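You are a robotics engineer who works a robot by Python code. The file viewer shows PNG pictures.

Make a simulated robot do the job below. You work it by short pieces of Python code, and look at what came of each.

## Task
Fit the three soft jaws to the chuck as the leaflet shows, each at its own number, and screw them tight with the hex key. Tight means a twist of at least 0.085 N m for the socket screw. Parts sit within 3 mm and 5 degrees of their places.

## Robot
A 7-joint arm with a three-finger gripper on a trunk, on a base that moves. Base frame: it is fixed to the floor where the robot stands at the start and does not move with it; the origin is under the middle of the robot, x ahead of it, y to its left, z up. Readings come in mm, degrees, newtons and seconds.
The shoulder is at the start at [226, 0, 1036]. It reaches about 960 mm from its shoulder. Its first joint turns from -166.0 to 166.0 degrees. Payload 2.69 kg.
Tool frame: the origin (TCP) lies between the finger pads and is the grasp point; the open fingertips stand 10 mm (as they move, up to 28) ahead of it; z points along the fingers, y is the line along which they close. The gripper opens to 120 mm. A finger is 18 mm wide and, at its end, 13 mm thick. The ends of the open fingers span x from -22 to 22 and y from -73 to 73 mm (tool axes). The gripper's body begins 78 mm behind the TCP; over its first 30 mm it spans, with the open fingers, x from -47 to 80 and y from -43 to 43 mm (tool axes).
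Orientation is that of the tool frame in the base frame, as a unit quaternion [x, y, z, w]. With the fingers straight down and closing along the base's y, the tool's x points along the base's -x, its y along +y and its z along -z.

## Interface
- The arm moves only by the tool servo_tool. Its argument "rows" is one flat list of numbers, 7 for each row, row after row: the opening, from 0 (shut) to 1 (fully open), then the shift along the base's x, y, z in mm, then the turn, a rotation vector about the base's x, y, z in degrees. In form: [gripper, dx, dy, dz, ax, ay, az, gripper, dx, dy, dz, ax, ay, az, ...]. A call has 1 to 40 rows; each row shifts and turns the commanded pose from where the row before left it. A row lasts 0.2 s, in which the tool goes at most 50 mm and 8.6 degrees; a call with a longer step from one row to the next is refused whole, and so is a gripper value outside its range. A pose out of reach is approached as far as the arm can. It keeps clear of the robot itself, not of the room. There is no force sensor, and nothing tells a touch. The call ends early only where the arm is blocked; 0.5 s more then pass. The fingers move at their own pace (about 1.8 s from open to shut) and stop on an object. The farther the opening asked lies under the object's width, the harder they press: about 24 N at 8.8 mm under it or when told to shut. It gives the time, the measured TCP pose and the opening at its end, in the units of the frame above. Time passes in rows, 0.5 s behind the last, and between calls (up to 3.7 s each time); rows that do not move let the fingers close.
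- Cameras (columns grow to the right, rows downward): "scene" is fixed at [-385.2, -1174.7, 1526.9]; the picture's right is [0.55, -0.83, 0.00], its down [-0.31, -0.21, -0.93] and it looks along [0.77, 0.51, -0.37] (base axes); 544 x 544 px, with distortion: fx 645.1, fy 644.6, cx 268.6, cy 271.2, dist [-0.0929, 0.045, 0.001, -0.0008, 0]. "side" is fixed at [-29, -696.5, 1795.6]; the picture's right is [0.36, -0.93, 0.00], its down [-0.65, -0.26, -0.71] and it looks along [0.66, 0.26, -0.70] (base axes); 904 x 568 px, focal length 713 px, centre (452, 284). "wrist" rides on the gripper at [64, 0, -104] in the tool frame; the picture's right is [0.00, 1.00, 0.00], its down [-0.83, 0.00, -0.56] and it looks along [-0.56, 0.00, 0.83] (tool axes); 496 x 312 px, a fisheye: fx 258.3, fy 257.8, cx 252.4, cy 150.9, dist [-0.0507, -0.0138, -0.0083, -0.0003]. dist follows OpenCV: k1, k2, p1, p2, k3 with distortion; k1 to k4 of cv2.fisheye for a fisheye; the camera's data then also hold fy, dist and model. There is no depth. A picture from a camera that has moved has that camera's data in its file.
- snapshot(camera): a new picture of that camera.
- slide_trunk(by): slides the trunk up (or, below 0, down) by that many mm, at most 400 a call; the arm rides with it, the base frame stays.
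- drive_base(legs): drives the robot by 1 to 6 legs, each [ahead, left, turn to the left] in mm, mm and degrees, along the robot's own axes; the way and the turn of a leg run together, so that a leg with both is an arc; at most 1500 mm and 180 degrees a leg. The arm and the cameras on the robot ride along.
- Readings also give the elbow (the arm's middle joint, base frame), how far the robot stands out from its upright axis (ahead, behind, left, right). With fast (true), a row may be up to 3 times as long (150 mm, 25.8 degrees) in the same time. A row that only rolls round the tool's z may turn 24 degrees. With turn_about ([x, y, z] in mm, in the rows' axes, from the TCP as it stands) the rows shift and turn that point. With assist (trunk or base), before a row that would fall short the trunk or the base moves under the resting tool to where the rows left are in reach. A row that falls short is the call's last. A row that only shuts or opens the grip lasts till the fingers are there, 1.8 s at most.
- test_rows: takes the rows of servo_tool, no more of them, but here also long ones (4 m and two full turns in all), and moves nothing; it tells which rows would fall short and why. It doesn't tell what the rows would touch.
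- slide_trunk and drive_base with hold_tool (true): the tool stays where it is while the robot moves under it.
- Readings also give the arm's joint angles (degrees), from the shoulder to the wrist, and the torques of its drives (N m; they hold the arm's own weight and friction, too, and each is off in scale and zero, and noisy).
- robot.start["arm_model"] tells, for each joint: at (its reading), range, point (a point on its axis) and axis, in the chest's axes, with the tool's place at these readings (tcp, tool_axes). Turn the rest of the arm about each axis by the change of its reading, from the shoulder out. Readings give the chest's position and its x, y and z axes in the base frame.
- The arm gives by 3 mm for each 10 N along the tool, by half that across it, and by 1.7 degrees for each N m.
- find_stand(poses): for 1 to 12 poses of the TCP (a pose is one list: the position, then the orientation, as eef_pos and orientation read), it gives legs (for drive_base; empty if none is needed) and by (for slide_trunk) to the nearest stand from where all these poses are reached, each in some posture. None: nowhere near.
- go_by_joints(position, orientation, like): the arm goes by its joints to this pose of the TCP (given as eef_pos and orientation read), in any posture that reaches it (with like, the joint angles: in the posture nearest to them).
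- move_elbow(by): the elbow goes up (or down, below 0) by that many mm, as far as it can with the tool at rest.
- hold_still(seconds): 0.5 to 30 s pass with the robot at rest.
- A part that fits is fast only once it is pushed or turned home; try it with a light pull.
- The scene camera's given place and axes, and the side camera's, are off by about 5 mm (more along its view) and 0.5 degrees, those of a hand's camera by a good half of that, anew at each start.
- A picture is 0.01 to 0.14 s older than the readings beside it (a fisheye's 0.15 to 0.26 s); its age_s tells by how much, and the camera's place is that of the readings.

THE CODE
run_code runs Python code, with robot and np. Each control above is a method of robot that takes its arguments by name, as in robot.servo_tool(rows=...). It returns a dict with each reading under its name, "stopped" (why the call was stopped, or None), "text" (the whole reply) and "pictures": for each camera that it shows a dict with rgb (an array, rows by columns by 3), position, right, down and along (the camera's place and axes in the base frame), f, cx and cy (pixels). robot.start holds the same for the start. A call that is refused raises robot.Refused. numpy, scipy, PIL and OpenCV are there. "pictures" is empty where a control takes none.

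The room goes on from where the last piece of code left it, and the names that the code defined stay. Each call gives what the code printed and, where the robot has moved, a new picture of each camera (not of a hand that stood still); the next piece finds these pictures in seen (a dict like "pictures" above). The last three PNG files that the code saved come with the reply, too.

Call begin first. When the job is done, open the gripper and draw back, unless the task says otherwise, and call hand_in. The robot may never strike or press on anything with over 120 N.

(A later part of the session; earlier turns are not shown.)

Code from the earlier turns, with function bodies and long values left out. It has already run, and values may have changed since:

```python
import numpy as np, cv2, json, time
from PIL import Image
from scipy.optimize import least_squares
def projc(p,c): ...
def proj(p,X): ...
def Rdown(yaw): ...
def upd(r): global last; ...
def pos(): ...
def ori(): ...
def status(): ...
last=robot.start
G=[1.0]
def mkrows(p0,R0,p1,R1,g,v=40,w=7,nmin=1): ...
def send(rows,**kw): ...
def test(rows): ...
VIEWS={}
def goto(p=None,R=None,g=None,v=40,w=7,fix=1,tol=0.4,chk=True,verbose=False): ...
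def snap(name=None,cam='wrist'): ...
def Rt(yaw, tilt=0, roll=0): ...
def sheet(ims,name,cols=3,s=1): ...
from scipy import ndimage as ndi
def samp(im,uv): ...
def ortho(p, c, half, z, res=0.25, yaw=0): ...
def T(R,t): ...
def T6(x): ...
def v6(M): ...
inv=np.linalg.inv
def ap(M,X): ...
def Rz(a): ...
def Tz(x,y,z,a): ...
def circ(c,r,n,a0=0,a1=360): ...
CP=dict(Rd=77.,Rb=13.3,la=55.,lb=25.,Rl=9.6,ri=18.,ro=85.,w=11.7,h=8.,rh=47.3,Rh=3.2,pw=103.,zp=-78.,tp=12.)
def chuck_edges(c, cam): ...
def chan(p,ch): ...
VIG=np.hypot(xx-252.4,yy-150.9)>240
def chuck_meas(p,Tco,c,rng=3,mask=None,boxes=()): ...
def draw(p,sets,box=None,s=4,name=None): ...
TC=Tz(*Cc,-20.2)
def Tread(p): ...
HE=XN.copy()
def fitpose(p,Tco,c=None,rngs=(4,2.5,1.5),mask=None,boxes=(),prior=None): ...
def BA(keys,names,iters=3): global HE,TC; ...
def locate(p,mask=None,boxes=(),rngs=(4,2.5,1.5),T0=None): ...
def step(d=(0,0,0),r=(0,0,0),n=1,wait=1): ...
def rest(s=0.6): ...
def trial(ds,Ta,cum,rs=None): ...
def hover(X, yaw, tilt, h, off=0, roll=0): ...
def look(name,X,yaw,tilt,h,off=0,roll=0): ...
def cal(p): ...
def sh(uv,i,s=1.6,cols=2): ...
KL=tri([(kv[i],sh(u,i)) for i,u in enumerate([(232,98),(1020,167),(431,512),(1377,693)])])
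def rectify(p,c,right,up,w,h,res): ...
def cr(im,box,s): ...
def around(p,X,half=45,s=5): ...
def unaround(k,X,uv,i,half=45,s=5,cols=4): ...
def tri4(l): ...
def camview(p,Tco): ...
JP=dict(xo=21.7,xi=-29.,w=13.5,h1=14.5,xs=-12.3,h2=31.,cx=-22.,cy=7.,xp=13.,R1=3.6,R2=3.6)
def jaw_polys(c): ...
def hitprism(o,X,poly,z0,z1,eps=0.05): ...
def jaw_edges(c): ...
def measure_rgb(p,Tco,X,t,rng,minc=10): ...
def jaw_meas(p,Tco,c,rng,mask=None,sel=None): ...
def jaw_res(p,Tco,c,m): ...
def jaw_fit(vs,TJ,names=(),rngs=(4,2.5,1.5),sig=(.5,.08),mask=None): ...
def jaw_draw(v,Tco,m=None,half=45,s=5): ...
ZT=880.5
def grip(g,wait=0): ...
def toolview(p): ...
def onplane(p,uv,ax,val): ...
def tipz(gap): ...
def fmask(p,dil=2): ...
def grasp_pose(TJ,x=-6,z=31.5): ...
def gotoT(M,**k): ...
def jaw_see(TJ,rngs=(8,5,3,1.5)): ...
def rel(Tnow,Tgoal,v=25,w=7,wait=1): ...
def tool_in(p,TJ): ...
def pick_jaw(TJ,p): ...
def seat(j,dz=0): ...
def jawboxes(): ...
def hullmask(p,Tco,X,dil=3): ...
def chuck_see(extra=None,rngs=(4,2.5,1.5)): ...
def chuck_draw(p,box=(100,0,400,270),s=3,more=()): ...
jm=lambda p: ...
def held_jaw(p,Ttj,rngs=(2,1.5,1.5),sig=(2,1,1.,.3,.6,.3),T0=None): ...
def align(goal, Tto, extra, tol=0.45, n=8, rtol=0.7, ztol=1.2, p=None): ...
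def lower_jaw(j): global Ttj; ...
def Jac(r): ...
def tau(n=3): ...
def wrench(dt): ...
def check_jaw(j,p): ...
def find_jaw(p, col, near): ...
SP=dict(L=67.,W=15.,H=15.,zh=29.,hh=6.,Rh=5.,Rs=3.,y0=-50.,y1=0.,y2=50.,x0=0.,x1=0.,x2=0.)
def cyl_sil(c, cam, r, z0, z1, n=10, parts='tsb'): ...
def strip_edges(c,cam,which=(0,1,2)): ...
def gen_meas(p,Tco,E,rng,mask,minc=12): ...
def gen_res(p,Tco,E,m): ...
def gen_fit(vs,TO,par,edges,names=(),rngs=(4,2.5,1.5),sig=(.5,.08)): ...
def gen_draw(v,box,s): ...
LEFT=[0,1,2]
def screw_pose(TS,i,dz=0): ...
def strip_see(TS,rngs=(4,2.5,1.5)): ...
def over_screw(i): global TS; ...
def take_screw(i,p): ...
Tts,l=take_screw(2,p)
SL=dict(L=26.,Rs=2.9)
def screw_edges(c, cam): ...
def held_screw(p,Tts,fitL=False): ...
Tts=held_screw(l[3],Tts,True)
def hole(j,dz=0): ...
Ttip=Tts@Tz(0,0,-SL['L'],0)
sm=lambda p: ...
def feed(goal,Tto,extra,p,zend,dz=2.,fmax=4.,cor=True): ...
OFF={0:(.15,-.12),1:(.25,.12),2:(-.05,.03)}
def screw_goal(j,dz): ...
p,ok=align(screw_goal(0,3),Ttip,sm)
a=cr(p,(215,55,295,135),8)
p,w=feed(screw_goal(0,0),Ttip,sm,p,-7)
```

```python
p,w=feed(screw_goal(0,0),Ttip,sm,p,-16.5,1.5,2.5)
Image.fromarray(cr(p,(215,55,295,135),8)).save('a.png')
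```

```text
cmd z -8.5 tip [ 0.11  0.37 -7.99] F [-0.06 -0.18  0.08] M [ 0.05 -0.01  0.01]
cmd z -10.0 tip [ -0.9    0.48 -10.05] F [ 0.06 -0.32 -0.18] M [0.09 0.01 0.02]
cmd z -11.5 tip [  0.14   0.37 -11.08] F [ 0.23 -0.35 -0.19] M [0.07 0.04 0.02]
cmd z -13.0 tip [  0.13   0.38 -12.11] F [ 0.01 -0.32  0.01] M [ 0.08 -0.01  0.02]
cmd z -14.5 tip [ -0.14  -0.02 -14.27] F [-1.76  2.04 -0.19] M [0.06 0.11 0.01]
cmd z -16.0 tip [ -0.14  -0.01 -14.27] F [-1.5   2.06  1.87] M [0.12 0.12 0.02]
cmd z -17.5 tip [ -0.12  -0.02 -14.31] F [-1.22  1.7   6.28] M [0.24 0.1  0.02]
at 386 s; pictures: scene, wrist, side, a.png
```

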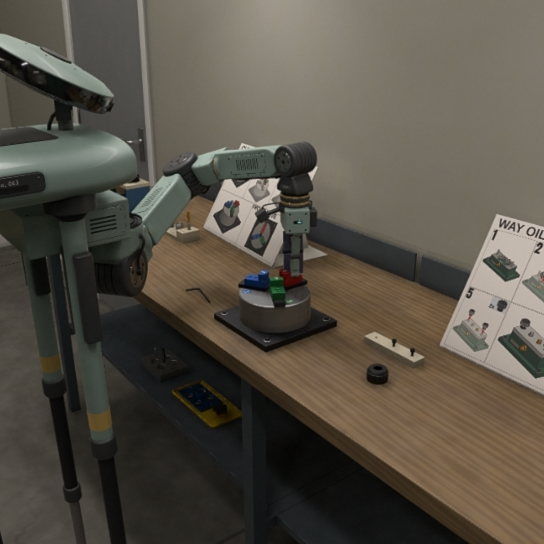

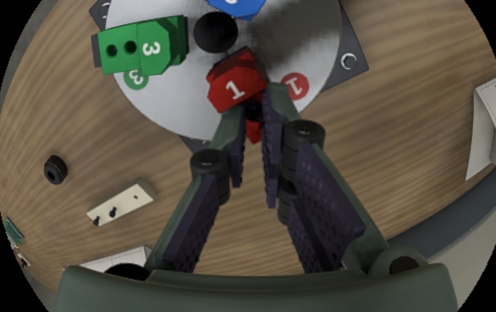

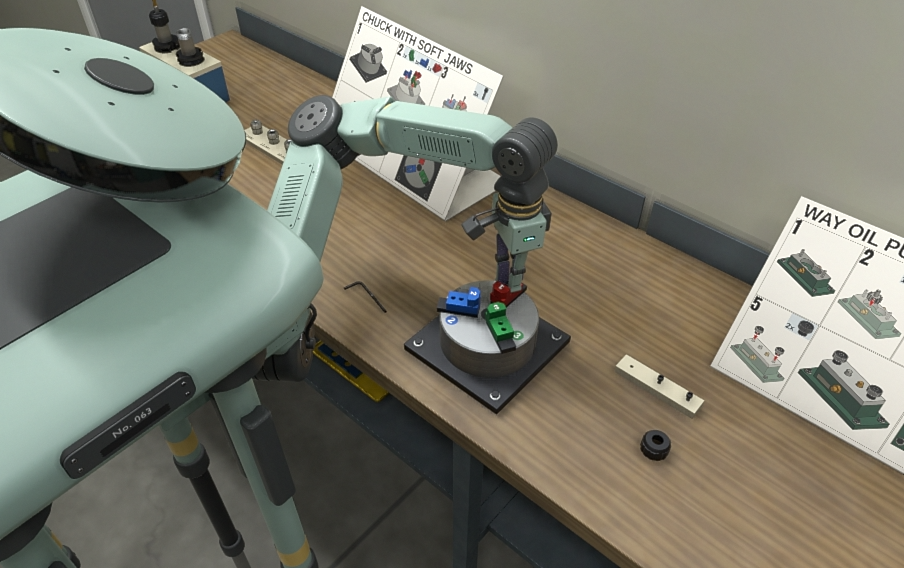

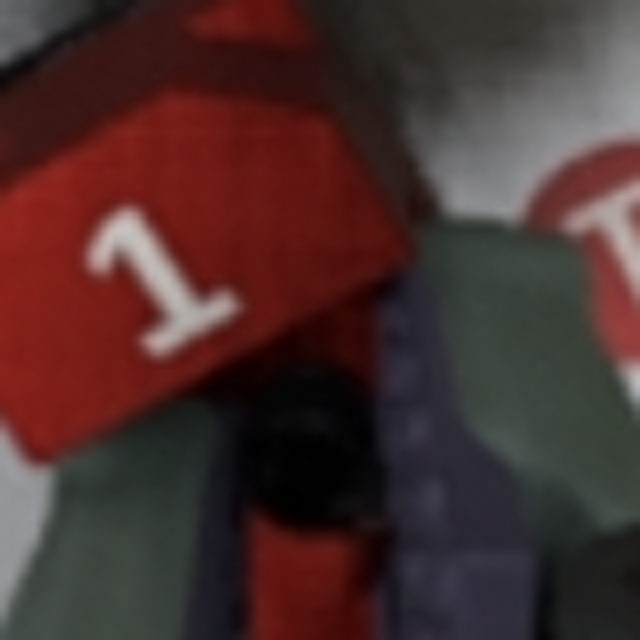

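```python
def let_go_screw():
    step((0,0,2.5)); rest(); print('gap',grip(0.112,1)); rest()
    step((0,0,20),n=5); step((0,0,20),n=2); grip(1.0)
let_go_screw()
p=chuck_see(); VIEWS['h0']=p
def cview(p): return camview(p,p['Tco']@inv(TC))
def top_view(j,yaw,name,h=30,tilt=None):
    # camera straight above the screw, looking down on it
    R=Rt(yaw,30); X=hole(j,10)[:3,3]; c=R.apply(HE[:3,3])
    goto(X+[0,0,122+h]-c,R,fix=0); p=chuck_see(); VIEWS[name]=p; return p
def socket_img(p,j,z=9.8,half=9,res=.04): 
    return ortho(cview(p),hole(j)[:3,3],half,hole(j,z)[2,3],res,0)
a=socket_img(p,0)
p=top_view(0,-20,'h1'); b=socket_img(p,0); status()
p=top_view(0,70,'h2'); c=socket_img(p,0)
def boost(a,k=2.5): return np.clip(a.astype(float)*k,0,255).astype(np.uint8)
sheet([boost(x) for x in (a,b,c)],'a.png',3)
```

```text
gap 13.6
t 394.9 pos [775.7, -488.0, 1022.4] q [0.17, 0.951, 0.044, -0.255] gap 120.3 
 J [-32.9, 108.5, 78.1, 96.1, 41.0, 109.7, 106.2] tau [-1.35, 15.55, -8.24, -2.99, -0.74, 0.18, 0.05] elbow [832.5, -178.6, 1155.4] base [286.5, -144.0, -19.7]
at 399 s; pictures: scene, wrist, side, a.png
```

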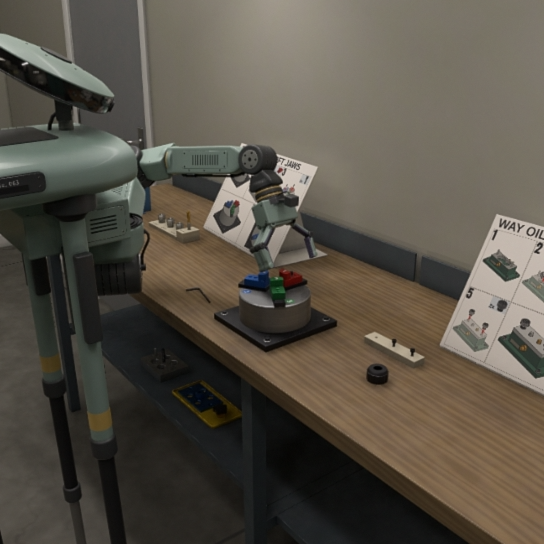

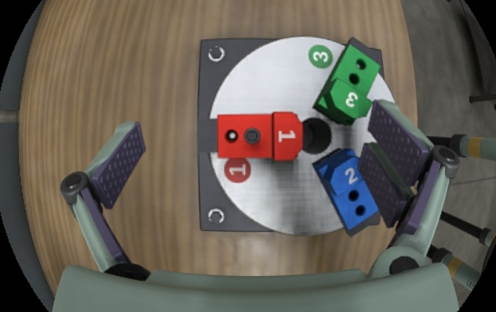

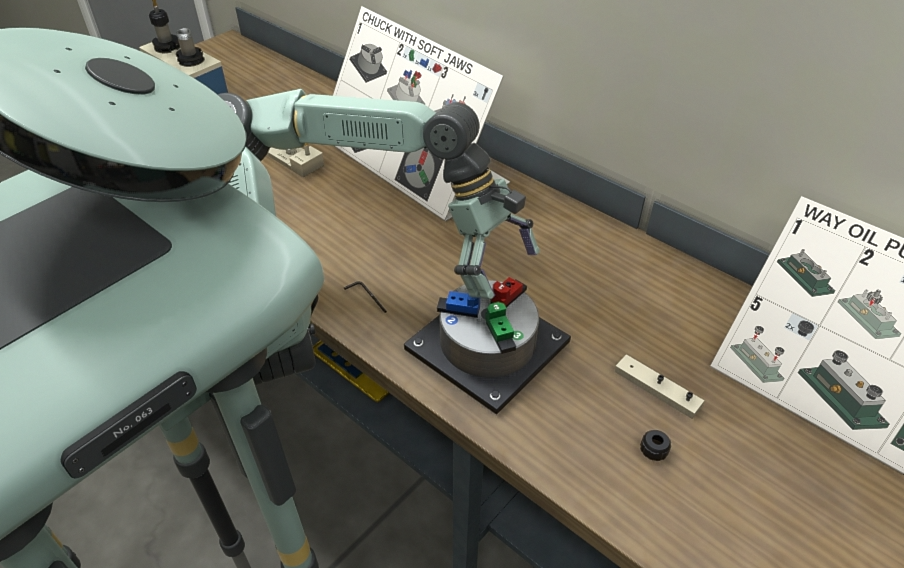

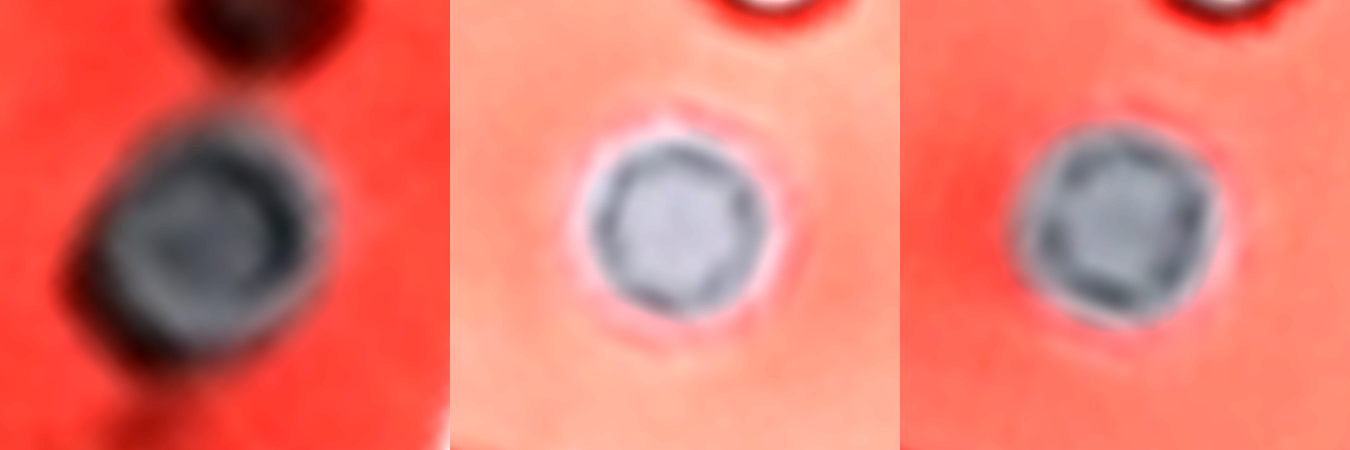

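```python
def hex_angle(p,j,z=9.8,rr=(2.5,3.4)):
    q=cview(p); c=hole(j,z)[:3,3]; a=np.radians(np.arange(0,360,3)); L=chan(p,'G')
    r=np.arange(rr[0],rr[1],.1)[:,None]; X=np.stack([c[0]+r*np.cos(a),c[1]+r*np.sin(a),c[2]+0*r*a],-1)
    v=samp(L,proj(q,X.reshape(-1,3))).reshape(len(r),-1).mean(0); h=-(v*np.exp(6j*a)).mean()*2
    return round(float(np.degrees(np.angle(h))/6%60),1),round(float(abs(h)),2)   # base angle of a flat's normal (dark), strength
for k in('h1','h2'): print([hex_angle(VIEWS[k],0,rr=r) for r in [(2.0,2.6),(2.5,3.1),(3,3.6)]])
ims=[ortho(cview(VIEWS[k]),(hole(0)@Tz(13,0,0,0))[:3,3],7,hole(0)[2,3],.03,-20) for k in('h1','h2')]
goto([765,-600,1070],Rdown(20),fix=0)
p=over_screw(1)
Tts,l=take_screw(1,p); Tts=held_screw(l[3],Tts); a=gen_draw(l[3],(230,75,280,135),12)
sheet(ims+[cv2.resize(a,(466,466))],'a.png',3)
```

```text
[(40.5, 1.76), (41.2, 3.38), (42.0, 2.44)]
[(41.5, 3.03), (42.2, 4.08), (44.2, 2.31)]
res 0.133 pose [ 739.33 -755.55  881.      0.      0.    -20.3 ] [99]
res 0.162 pose [ 739.24 -754.82  882.3     0.      0.    -20.06] [89]
res 0.141 pose [ 739.62 -754.73  881.2     0.      0.    -20.22] [88]
tool off [-0.03  0.45 -0.65 -0.06 -0.15 -0.11]
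head top in tool [ 6.88 -0.45 20.93]
gap 10.1
gap 10.1
screw: head [ 6.66 -0.1  20.93] tip [ 6.83 -0.15 45.08] change [ 0.22  0.35  0.   -0.05  0.25  0.  ] {'L': np.float64(24.15046644754909), 'Rs': np.float64(2.8444651189310726)} 20
at 416 s; pictures: scene, wrist, side, a.png
```

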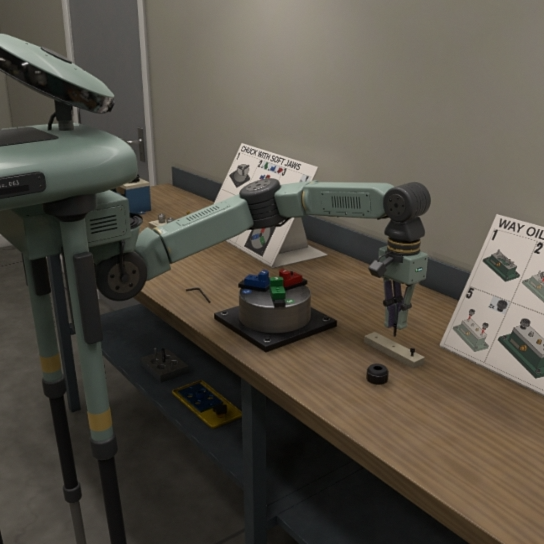

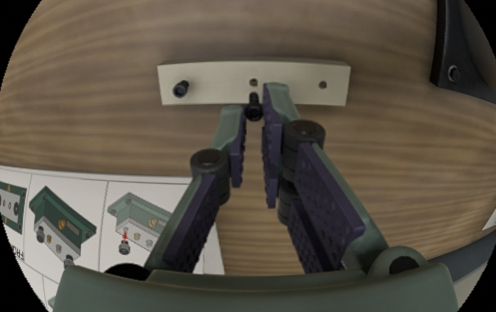

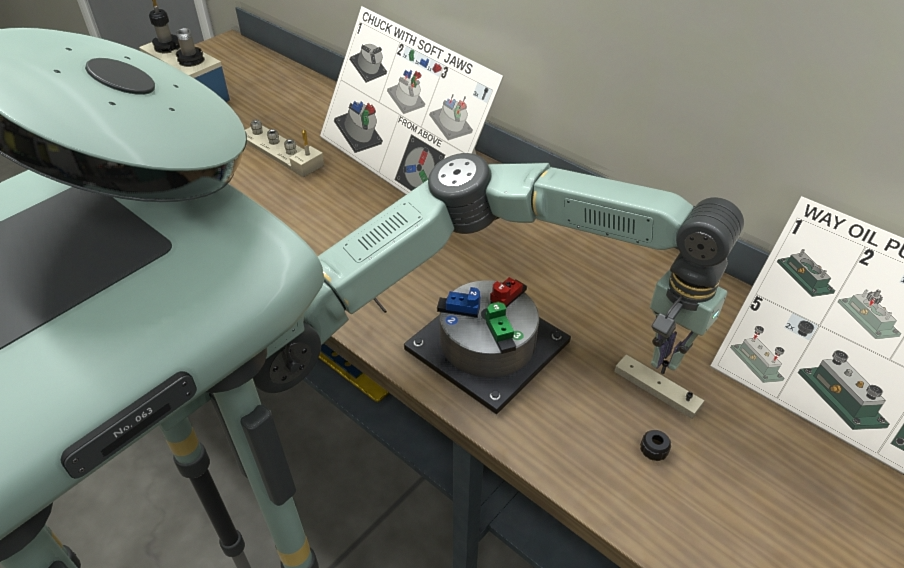

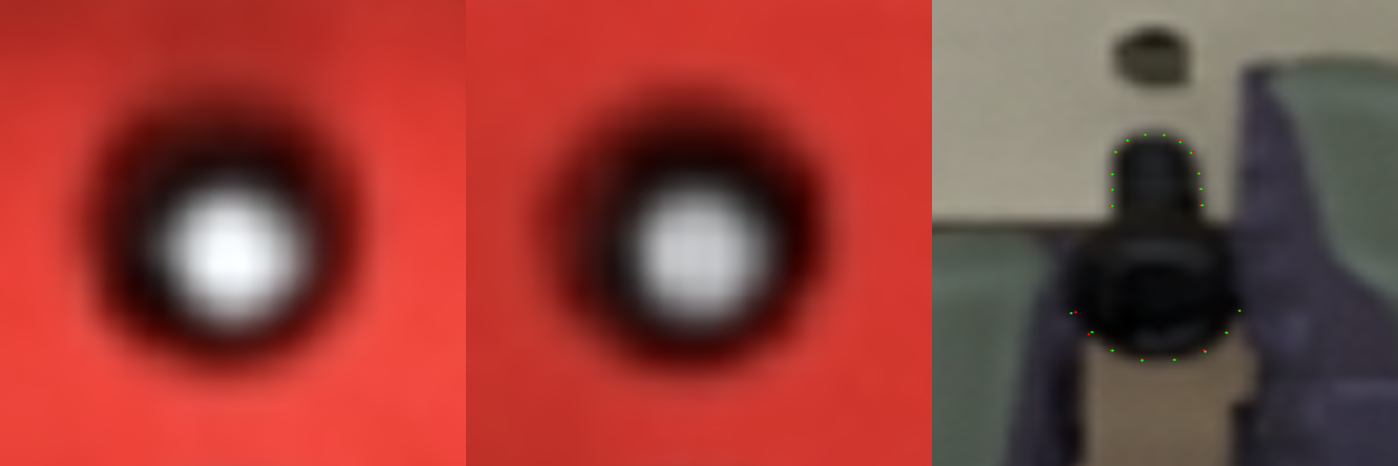

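```python
def put_screw(j):
    global Ttip,p
    Ttip=Tts@Tz(0,0,-SL['L'],0)
    if not gotoT(screw_goal(j,45)@inv(Ttip),fix=0,v=35): return
    p=chuck_see(sm); rel(p['Tt'],screw_goal(j,12)@inv(Ttip),v=12)
    p,ok=align(screw_goal(j,3),Ttip,sm,tol=.62,n=6); print(ok)
    p,w=feed(screw_goal(j,0),Ttip,sm,p,-18,2,3.)
    e=v6(inv(screw_goal(j,0))@p['Tt']@Ttip); return e
goto([750,-700,1075],Rdown(30),fix=0,v=35)
e=put_screw(1); print(e)
if e[2]<-13:
    let_go_screw(); p=top_view(1,-20,'h3'); print([hex_angle(p,1,rr=r) for r in [(2.0,2.6),(2.5,3.1),(3,3.6)]])
    Image.fromarray(boost(socket_img(p,1),2)).save('a.png')
```

```text
e [-0.18  1.64  8.67  0.    0.04  0.09] (100, 0.108)
  e [-0.05 -0.45 -0.48  0.01 -0.1   0.07] (101, 0.123)
True
cmd z 0.5 tip [-0.07 -0.45  0.96] F [ 0.27 -0.19 -0.17] M [0.04 0.07 0.01]
cmd z -1.5 tip [-0.14 -0.45 -1.01] F [ 0.06  0.11 -0.12] M [-0.02  0.03  0.  ]
cmd z -3.5 tip [-0.11 -0.47 -3.08] F [-0.03  0.18  0.08] M [-0.05 -0.   -0.01]
cmd z -5.5 tip [-0.1  -0.38 -6.14] F [ 0.08 -0.16  0.  ] M [ 0.03  0.02 -0.  ]
cmd z -7.5 tip [-0.04 -0.43 -8.16] F [ 0.25  0.01 -0.16] M [0.   0.06 0.  ]
cmd z -9.5 tip [-0.09 -0.41 -9.18] F [ 0.4  -0.04 -0.24] M [0.   0.09 0.01]
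cmd z -11.5 tip [ -0.06  -0.37 -11.21] F [ 0.09 -0.47  0.43] M [0.11 0.03 0.01]
cmd z -13.5 tip [  0.32  -0.5  -13.15] F [-1.89 -0.91  0.15] M [ 0.09  0.12 -0.01]
cmd z -15.5 tip [  0.22  -0.2  -14.67] F [-0.97 -1.26  1.84] M [ 0.29  0.19 -0.01]
cmd z -17.5 tip [  0.2   -0.22 -14.77] F [ 0.28 -0.41  7.3 ] M [ 0.14  0.23 -0.01]
[  0.2   -0.22 -14.77  -0.11   0.14   0.17]
gap 13.5
[(34.8, 1.98), (35.8, 1.88), (39.5, 2.21)]
at 451 s; pictures: scene, wrist, side, a.png
```

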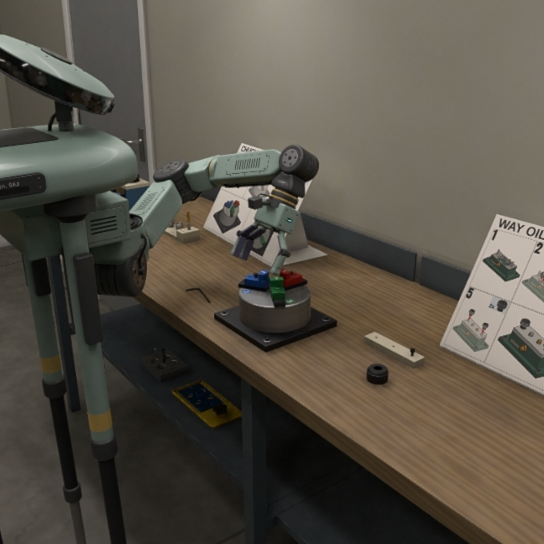

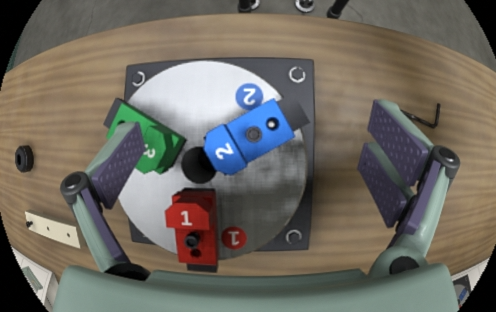

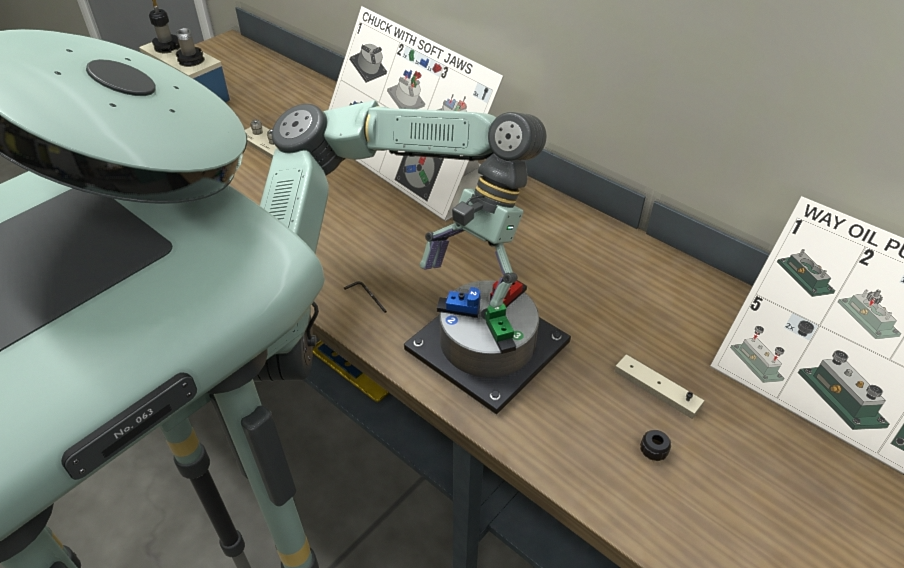

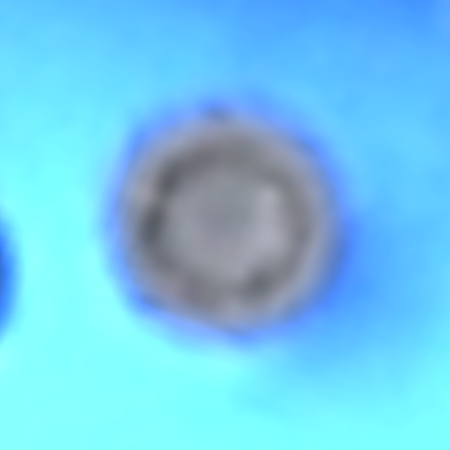

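```python
goto([740,-560,1075],Rdown(-20),fix=0)
goto([735,-760,1020],Rdown(-20),fix=0)
p=over_screw(0)
Tts,l=take_screw(0,p); Tts=held_screw(l[3],Tts); a=gen_draw(l[3],(230,75,280,135),8)
Image.fromarray(a).save('a.png')
if 9<last['finger_gap']<11:
    goto([735,-740,1060],Rdown(20),fix=0,v=35)
    goto([710,-600,1075],Rdown(130),fix=0,v=35)
    e=put_screw(2); print(e)
    if e[2]<-13:
        let_go_screw(); p=chuck_see()
        goto([705,-490,1060],Rdown(90),fix=0)
        p=top_view(2,-20,'h4'); print([hex_angle(p,2,rr=r) for r in [(2.0,2.6),(2.5,3.1),(3,3.6)]])
        Image.fromarray(boost(socket_img(p,2),2)).save('b.png')
```

```text
res 0.138 pose [ 739.7  -754.95  881.16    0.      0.    -20.11] [79]
res 0.122 pose [ 739.33 -754.35  881.83    0.      0.    -20.22] [67]
res 0.172 pose [ 738.61 -754.93  882.11    0.      0.    -20.26] [67]
tool off [-0.04  0.72 -0.14  0.06  0.1  -0.19]
res 0.098 pose [ 739.49 -755.36  881.51    0.      0.    -20.12] [66]
tool off [-0.01 -0.65 -0.44  0.21  0.14  0.  ]
res 0.111 pose [ 739.47 -755.36  881.52    0.      0.    -20.09] [66]
tool off [-0.01 -0.64 -0.48  0.21  0.14  0.03]
res 0.147 pose [ 740.1  -754.72  881.77    0.      0.    -20.25] [67]
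tool off [-0.79  0.17 -0.21  0.12  0.16 -0.15]
res 0.13 pose [ 739.63 -754.02  881.43    0.      0.    -20.1 ] [65]
tool off [ 0.82  0.03 -0.44  0.2   0.08  0.01]
res 0.149 pose [ 738.42 -754.71  881.55    0.      0.    -20.29] [63]
tool off [ 0.54  0.02  0.9   0.11  0.18 -0.2 ]
head top in tool [ 6.2   0.04 19.42]
gap 10.1
gap 10.1
screw: head [ 6.59 -0.19 19.42] tip [ 6.44  0.15 43.56] change [-0.39 -0.23 -0.    0.69 -0.17  0.  ] {'L': np.float64(24.150477232536925), 'Rs': np.float64(2.831132616825732)} 20
  e [-0.09 -0.37  9.32 -0.01  0.02  0.12] (113, 0.159)
  e [-0.62  0.17 -0.28 -0.04 -0.08  0.1 ] (111, 0.169)
  e [-0.09  0.34  0.19 -0.03 -0.03  0.09] (112, 0.149)
True
cmd z 1.2 tip [ 0.29 -0.25  1.55] F [ 0.09  0.4  -0.08] M [-0.09  0.03 -0.  ]
cmd z -0.8 tip [ 1.11  0.17 -0.48] F [ 0.1   0.43 -0.25] M [-0.11 -0.03  0.02]
cmd z -2.8 tip [ 0.23 -0.21 -2.58] F [ 0.23  0.12 -0.1 ] M [-0.04  0.05  0.01]
cmd z -4.8 tip [ 0.32 -0.19 -4.19] F [ 0.22 -0.16 -0.08] M [0.04 0.08 0.  ]
cmd z -6.8 tip [ 0.32 -0.2  -6.7 ] F [ 0.16 -0.06 -0.15] M [0.01 0.06 0.  ]
cmd z -8.8 tip [ 0.34 -0.22 -8.71] F [ 0.17 -0.64 -0.02] M [0.15 0.05 0.  ]
cmd z -10.8 tip [  0.32  -0.21 -10.72] F [ 0.21 -0.02 -0.07] M [-0.    0.08  0.01]
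cmd z -12.8 tip [ -0.06  -0.07 -13.2 ] F [ 1.75 -0.52  0.38] M [0.05 0.04 0.01]
cmd z -14.8 tip [ -0.04  -0.05 -13.25] F [ 1.16 -0.92  4.61] M [0.27 0.05 0.  ]
[ -0.04  -0.05 -13.25   0.     0.11   0.04]
gap 13.4
[(37.5, 2.3), (36.0, 3.6), (33.5, 2.22)]
at 517 s; pictures: scene, wrist, side, a.png, b.png
```

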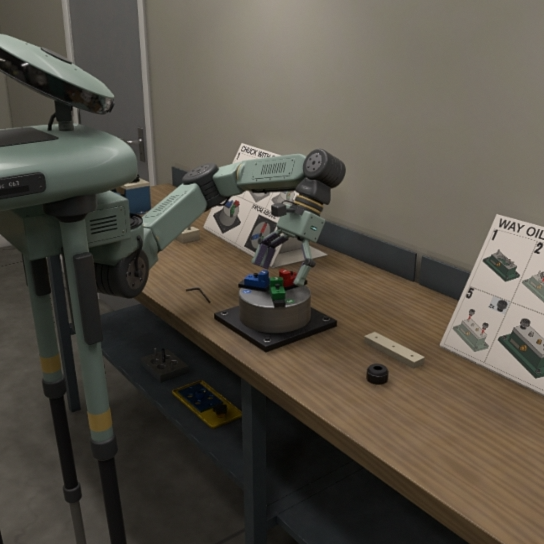

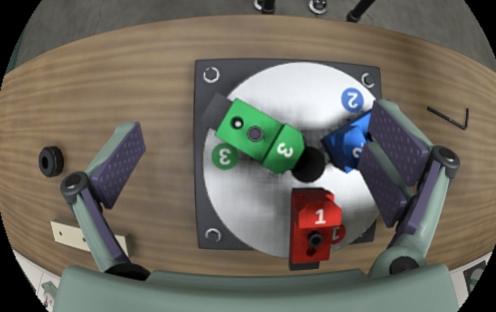

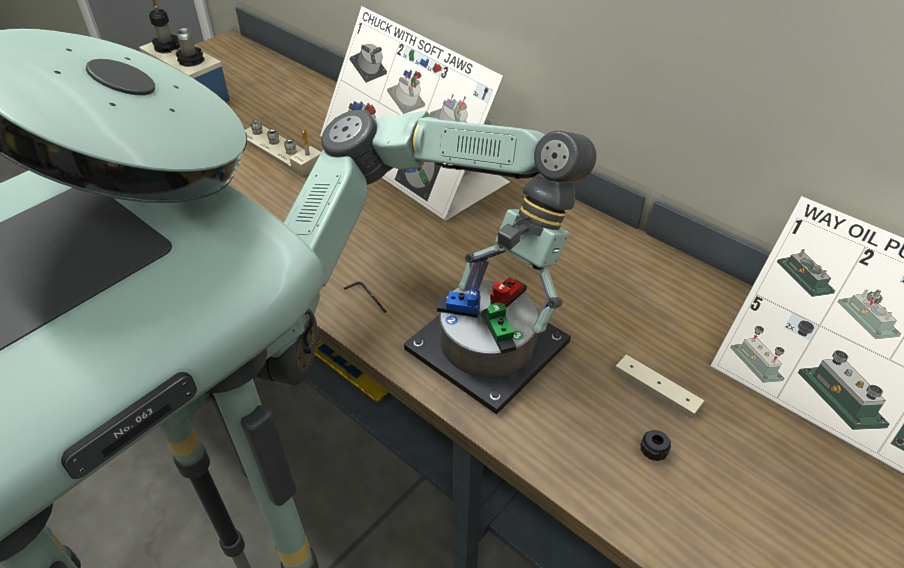

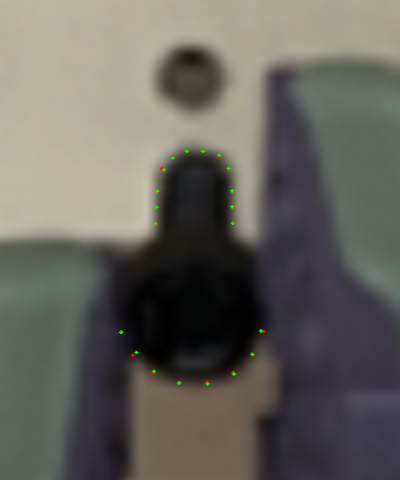

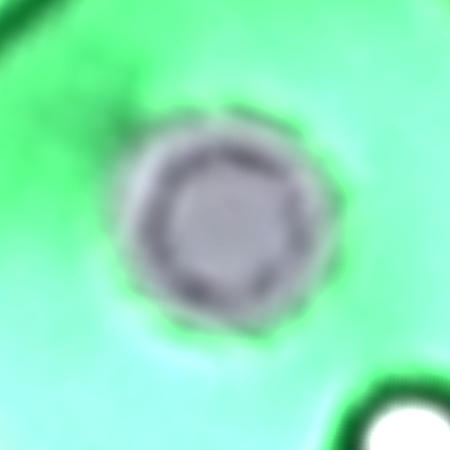

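```python
goto(pos()+[0,0,50],fix=0); goto([760,-330,1080],Rdown(60),fix=0)
r=upd(robot.drive_base(legs=[[-190,0,0]],hold_tool=True)); status()
KP=dict(LL=93.,LS=30.,rb=7.,af=5.)
def key_line(c,nl=22):
    # key frame: origin where the legs' centre lines meet, long leg along -z, short leg along +x
    rb=c['rb']; z=np.linspace(-c['LL']+2,-rb-.5,nl); a=np.radians(np.linspace(15,75,4)); x=np.linspace(rb+.5,c['LS']-2,7)
    C=np.vstack([np.c_[0*z,0*z,z],np.c_[rb-rb*np.cos(a),0*a,-rb+rb*np.sin(a)],np.c_[x,0*x,0*x]])
    t=np.vstack([np.tile([0,0,1.],(nl,1)),np.c_[np.sin(a),0*a,np.cos(a)],np.tile([1.,0,0],(7,1))]); return C,t
HX=np.array([(np.cos(a),np.sin(a)) for a in np.radians(np.arange(0,360,60))])/np.sqrt(3)
def key_edges(c,cam):
    C0,t0=key_line(dict(LL=93.,LS=30.,rb=7.)); C,t=key_line(c); Y=np.array([0,1.,0]); n=np.cross(Y,t); E=[]
    V=c['af']*(HX[None,:,0,None]*n[:,None]+HX[None,:,1,None]*Y)
    N=np.cross(t0,C0-cam); N/=np.linalg.norm(N,axis=1)[:,None]
    V0=HX[None,:,0,None]*np.cross(Y,t0)[:,None]+HX[None,:,1,None]*Y
    for s in(1,-1):
        i=np.argmax((V0*N[:,None]).sum(2)*s,1); E.append((C+V[np.arange(len(C)),i],t,s*N,1))
    for P0,P1,d,k in[(np.array([0,0,-93.]),np.array([0,0,-c['LL']]),np.array([0,0,-1.]),0),(np.array([30.,0,0]),np.array([c['LS'],0,0]),np.array([1.,0,0]),-1)]:
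        v=P0-cam; v/=np.linalg.norm(v); w=v-d*(v@d); w/=np.linalg.norm(w); w=-w*np.sign(v@d); sd=np.cross(d,w)
        E.append((np.array([P1+w*.52*c['af']+sd*o for o in(-.6,0,.6)]),np.tile(sd,(3,1)),np.tile(d+w*.3,(3,1)),1))
    return E
a=np.radians(236); dl=np.array([np.cos(a),np.sin(a),0]); ds=np.array([dl[1],-dl[0],0])
TK=T(np.c_[ds,np.cross(-dl,ds),-dl],KL[0]*[1,1,0]-93*dl+[0,0,ZT+2.5]); print(TK)
FL=T(np.array([[1,0,0],[0,0,1],[0,-1,0.]]).T,[0,0,0])
# a frame with z up for the flat key, so that the 4-degree fit applies
KF=T(TK[:3,:3].T@Rz(236).as_matrix(),[0,0,0])
def key_flat_edges(c,cam):
    Ki=inv(KF); return [(ap(Ki,X),t@Ki[:3,:3].T,N@Ki[:3,:3].T,po) for X,t,N,po in key_edges(c,ap(KF,cam))]
vs=[VIEWS['k%d'%i] for i in range(4)]
TKF=gen_fit(vs,TK@KF,KP,key_flat_edges,list(KP),(5,3,2,1.5)); print(KP)
KEY_HOME=TKF.copy()
sheet([gen_draw(v,(130,0,390,190),3) for v in vs],'a.png',2)
```

```text
t 525.1 pos [761.6, -329.9, 1082.5] q [-0.499, 0.867, 0.001, 0.002] gap 119.8 
 J [-51.2, 118.7, 74.0, 91.1, 60.2, 103.7, 52.7] tau [-1.15, 15.1, -7.81, -4.26, -0.03, -0.02, 0.1] elbow [601.1, -23.7, 1218.6] base [109.1, -81.6, -19.8]
[[  -0.83    0.      0.56  785.38]
 [   0.56    0.      0.83 -204.72]
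 [   0.      1.     -0.    883.  ]
 [   0.      0.      0.      1.  ]]
res 0.123 pose [ 786.09 -205.51  882.12   -0.     -0.   -124.67] [69, 72, 72, 69]
{'LL': np.float64(92.49550960110064), 'LS': np.float64(33.20200192503165), 'rb': np.float64(8.414283005721572), 'af': np.float64(4.933267386496021)}
at 525 s; pictures: scene, wrist, side, a.png
```

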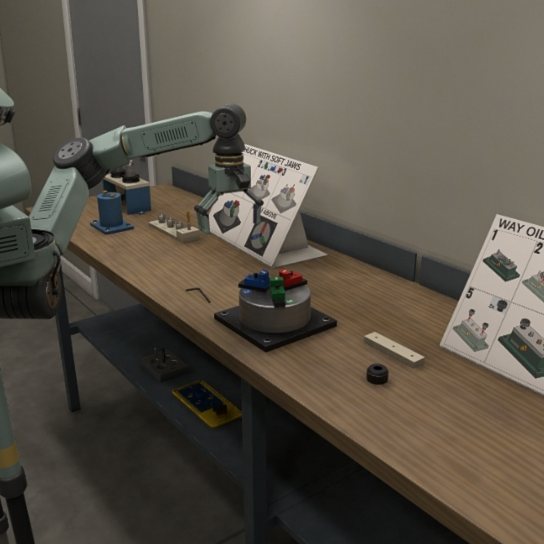

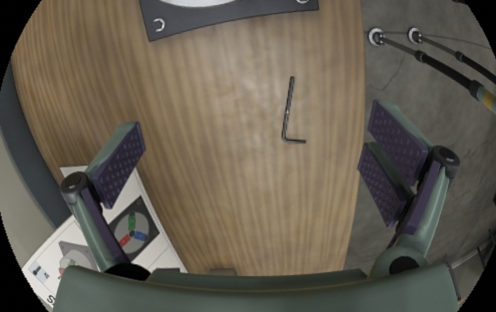

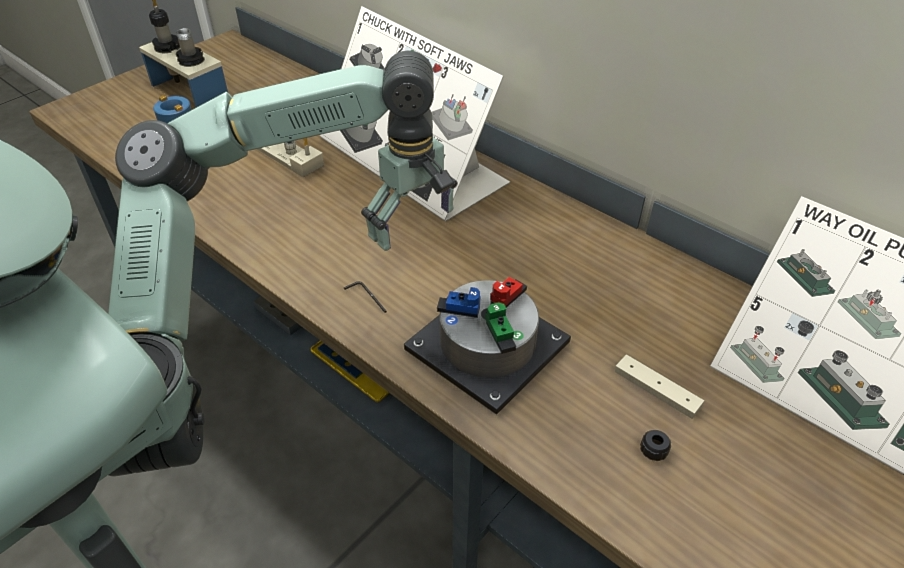

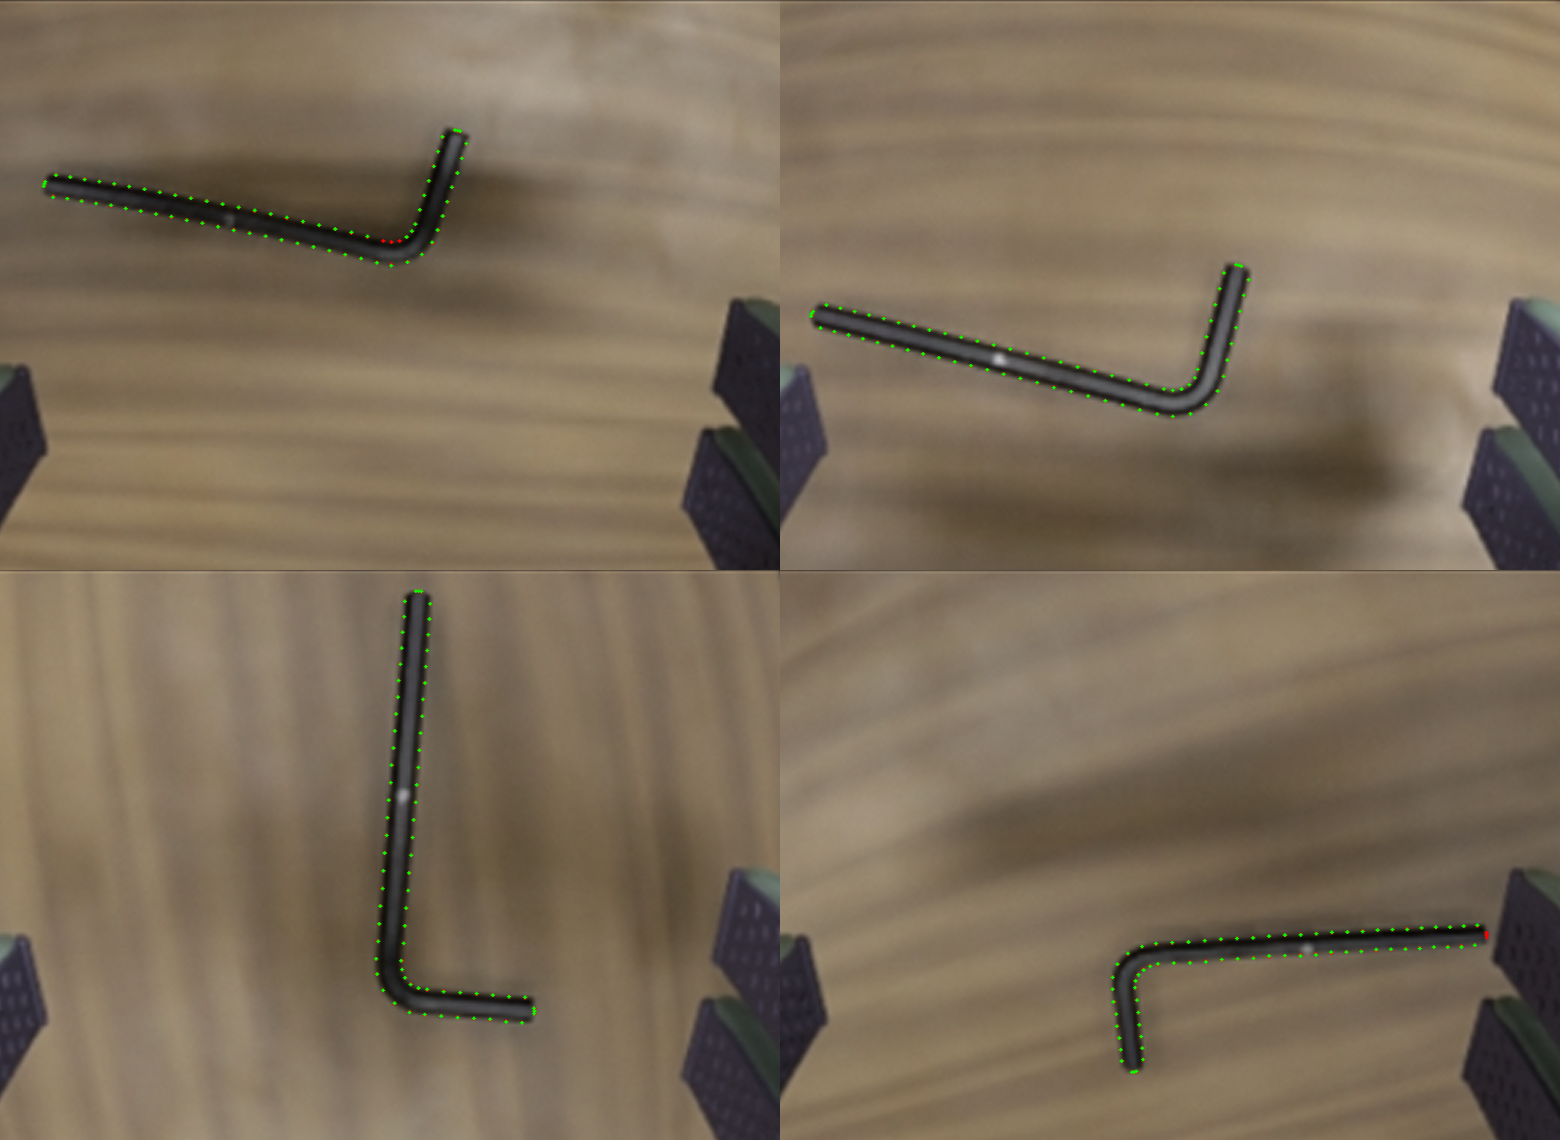

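```python
def pinhole(j,dz=0): return hole(j,dz)@Tz(13+2*OFF[j][0],2*OFF[j][1],0,0)
def path(poses,g=None,v=35,w=7,dry=False):
    g=G[0] if g is None else g; rows=[]; p0,R0=pos(),ori()
    for p1,R1 in poses: rows+=mkrows(p0,R0,p1,R1,g,v,w); p0,R0=np.array(p1,float),R1
    t=test(rows[:40])
    if dry or 'every row' not in t: print(len(rows),t); return False
    G[0]=g; return not send(rows+[[g,0,0,0,0,0,0]])['stopped']
RH=Rt(70,90); print(RH.as_matrix())
tipT=np.array([22-92.5,0,24.])
pH=pinhole(1,25)[:3,3]-RH.apply(tipT); print(pH)
grip(0.05)
ok=path([([735,-380,1105],Rt(70,45)),(pH,RH)],v=25)
if ok:
    p=chuck_see(); status(); print(p['q'],v6(inv(Tread(p))@p['Tt']))
    Image.fromarray(chuck_draw(p,(0,0,496,312),3,[(proj(cview(p),pinhole(1)[:3,3]),(255,255,0))])).save('a.png')
```

```text
[[-0.   -0.94 -0.34]
 [-0.    0.34 -0.94]
 [ 1.    0.   -0.  ]]
[ 724.58 -391.71 1078.98]
t 530.9 pos [724.9, -393.1, 1078.4] q [0.405, -0.578, 0.406, 0.58] gap 5.2 
 J [-62.8, 64.8, 61.7, 106.0, 37.2, 64.4, 54.0] tau [-1.3, 15.54, -8.11, 2.19, -1.26, -1.0, 0.05] elbow [578.8, 49.3, 898.7] base [109.1, -81.6, -19.8]
(4, 0.0) [-40.67  25.77  14.83  -4.36  10.28  16.62]
at 531 s; pictures: scene, wrist, side, a.png
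```

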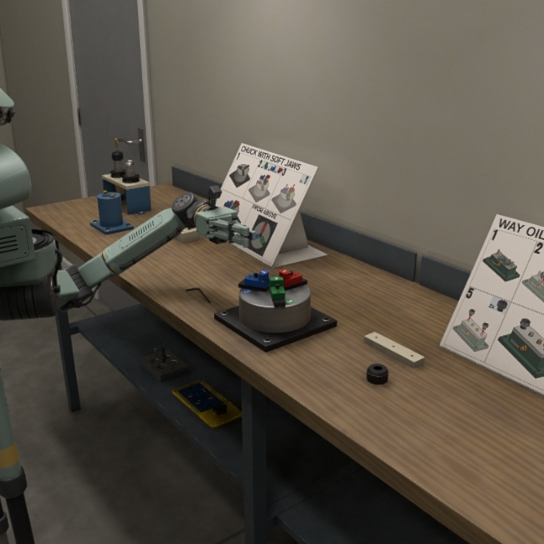

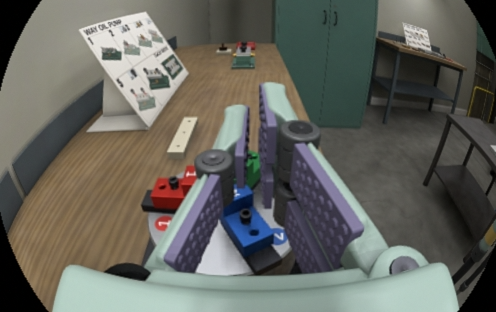

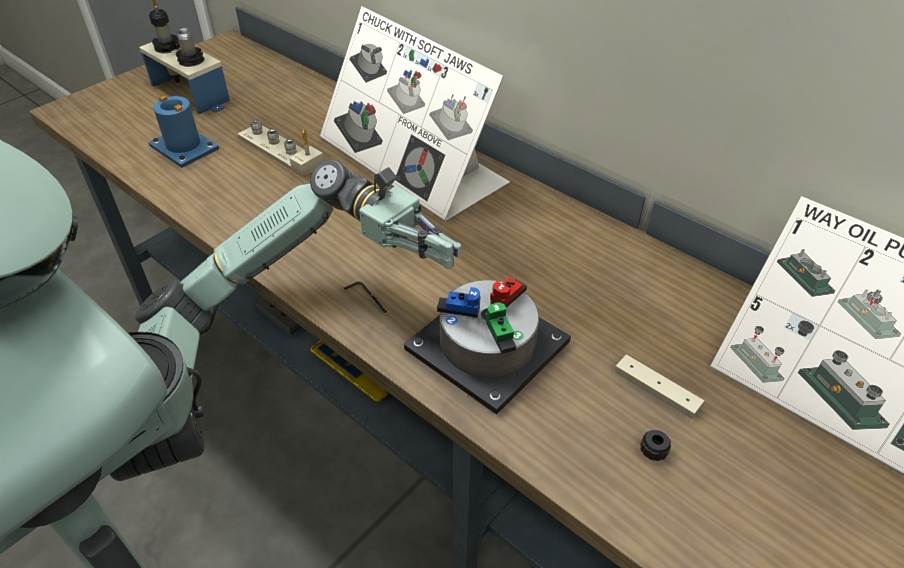

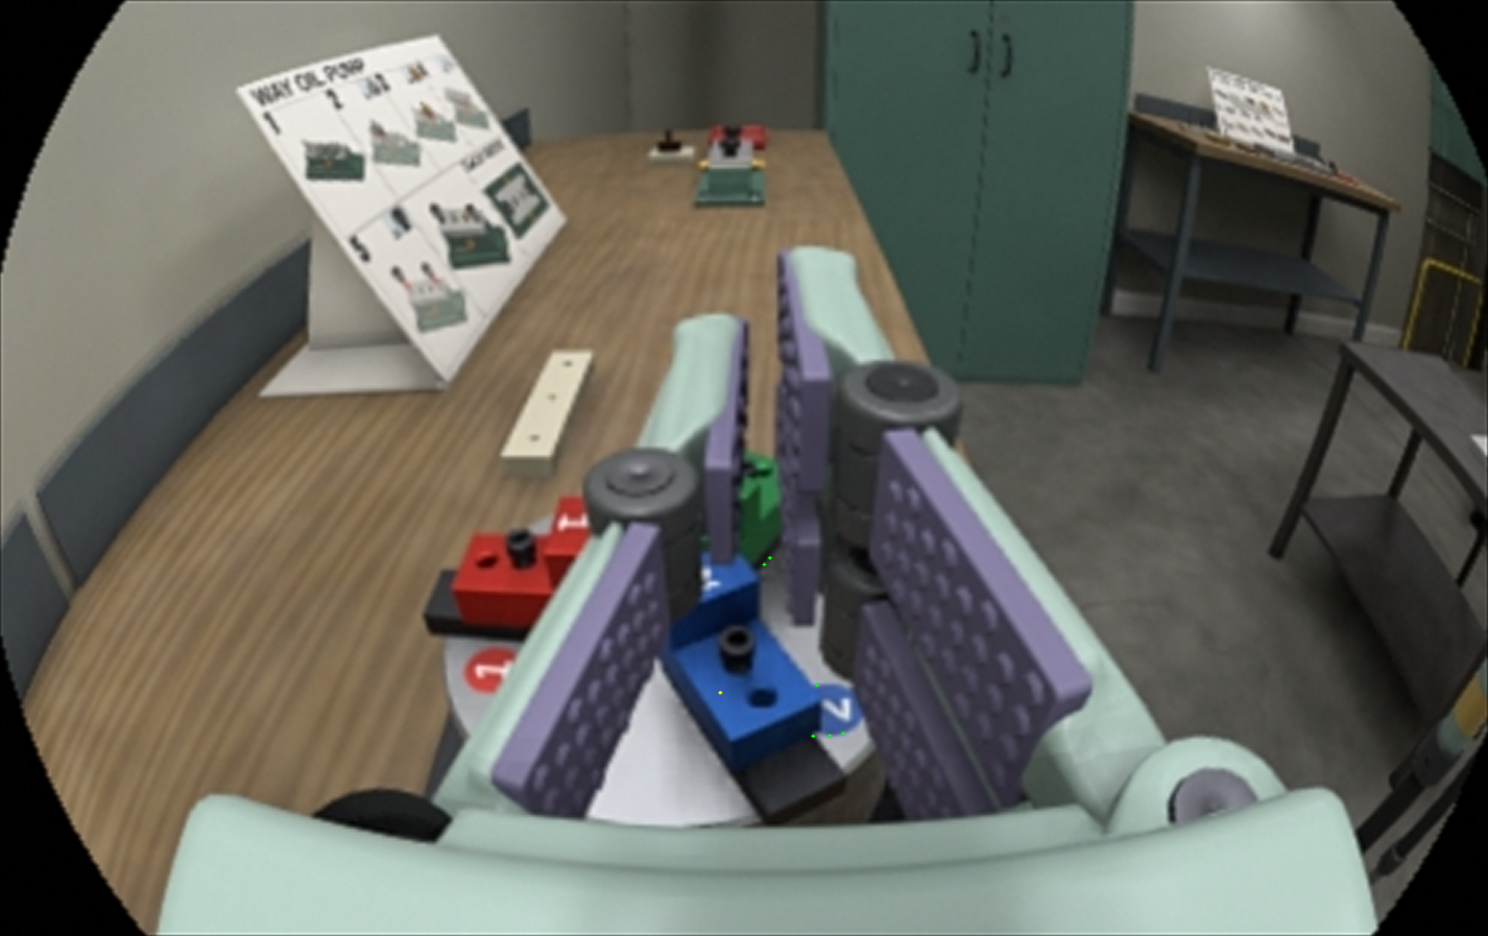

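```python
r=upd(robot.move_elbow(by=170)); status()
POLY=[[(224,107),(232,103),(250,105),(250,150),(246,188),(234,189),(232,205),(223,210),(222,222),(196,273),(150,273),(146,262),(196,180),(193,160),(200,151),(213,148)],[(259,83),(270,81),(286,84),(288,98),(299,120),(315,123),(322,135),(321,148),(387,245),(400,244),(425,255),(430,273),(300,273),(285,228),(274,222),(273,209),(262,208),(259,150)]]
fmask0=fmask
def fmask(p,dil=2):
    if p['gap']>13: return fmask0(p,dil)
    m=np.zeros((312,496),np.uint8)
    for s,pl in zip((-1,1),POLY): cv2.fillPoly(m,[np.round(np.array(pl)+[s*(p['gap']-5.2),0]).astype(np.int32)],1)
    m[270:]=1; m[262:,:150]=1; m[262:,370:]=1
    return ndi.binary_dilation(m,iterations=dil) if dil else m>0
SJ=[Tz(0,0,0,120*j)@Tz(CP['rh']+a,b,CP['h']+c,0) for j,(a,b,c) in enumerate([(.35,-.25,.85),(.5,.24,.85),(-.1,.05,.9)])]
OCT=[(5.8*np.cos(a),5.8*np.sin(a)) for a in np.radians(np.arange(0,360,45))]
def seated_meas(p,Tco,j,rng,mk):
    Tj=Tco@SJ[j]; cam=inv(Tj)[:3,3]
    def sel(X):
        ok=~hitprism(cam,X,OCT,14,26)&(np.hypot(X[:,0],X[:,1])>5)
        for k in range(3):
            if k!=j:
                M=inv(SJ[k])@SJ[j]
                for poly,z0,z1 in jaw_polys(JP): ok&=~hitprism(ap(M,cam),ap(M,X),poly,z0,z1,-1.)
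        return ok
    return jaw_meas(p,Tj,JP,rng,mk,sel)
def locate2(p,mk,rngs=(3,2,1.5),sig=(.7,.12),T0=None):
    Tr=Tread(p); Tco=inv((Tr if T0 is None else T0)@HE)@TC; bx=jawboxes()
    for rng in rngs:
        m=chuck_meas(p,Tco,CP,rng,mk,bx); mj=[seated_meas(p,Tco,j,rng,mk|VIG) for j in range(3)]
        XC=np.vstack([e[1] for e in chuck_edges(CP,m[0])]); XJ=jaw_edges(JP)[0]
        ok=np.concatenate([o[2] for o in m[1]])
        X=np.vstack([XC[ok]]+[ap(SJ[j],XJ[mj[j][2]]) for j in range(3)])
        uv=np.vstack([np.vstack([o[0] for o in m[1]])[ok]]+[a[0][a[2]] for a in mj]); nn=np.vstack([np.vstack([o[1] for o in m[1]])[ok]]+[a[1][a[2]] for a in mj])
        wt=np.r_[np.ones(ok.sum()),np.full(len(X)-ok.sum(),.6)]
        def f(x):
            M=Tco@T6(x); d=v6(inv(Tr)@TC@inv(M)@inv(HE))/np.repeat(sig,3)*.3
            return np.r_[((projc(p,ap(M,X))-uv)*nn).sum(1)*wt,d,d]
        s=least_squares(f,np.zeros(6),loss='soft_l1',f_scale=.3); Tco=Tco@T6(s.x)
    p['Tco']=Tco; p['Tt']=TC@inv(Tco)@inv(HE); p['q']=(int(ok.sum()),len(X)-int(ok.sum()),round(float(np.median(abs(s.fun))*1.48),3)); p['uv']=uv
    return p['Tt']
def chuck_see(extra=None,rngs=(3,2,1.5)):
    rest(); p=snap(); mk=fmask(p)
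    if extra is not None: mk=mk|extra(p)
    p['mk']=mk; locate2(p,mk,rngs); return p
p=chuck_see(); print(p['q'],v6(inv(Tread(p))@p['Tt']))
draw(p,[(p['uv'],(0,255,0)),(proj(cview(p),pinhole(1)[:3,3]),(255,255,0))],(130,130,330,290),6,'a.png');
```

```text
t 532.3 pos [725.0, -393.0, 1080.2] q [0.405, -0.577, 0.406, 0.581] gap 5.2 
 J [-71.1, 93.7, 87.0, 106.1, -3.4, 55.3, 87.8] tau [-1.3, 14.04, -9.87, -1.33, -1.38, -0.04, 0.05] elbow [570.4, 100.1, 1063.0] base [109.1, -81.6, -19.8]
(47, 158, 0.215) [-0.25  0.24  0.29 -0.01  0.02 -0.  ]
at 533 s; pictures: scene, wrist, side, a.png
```

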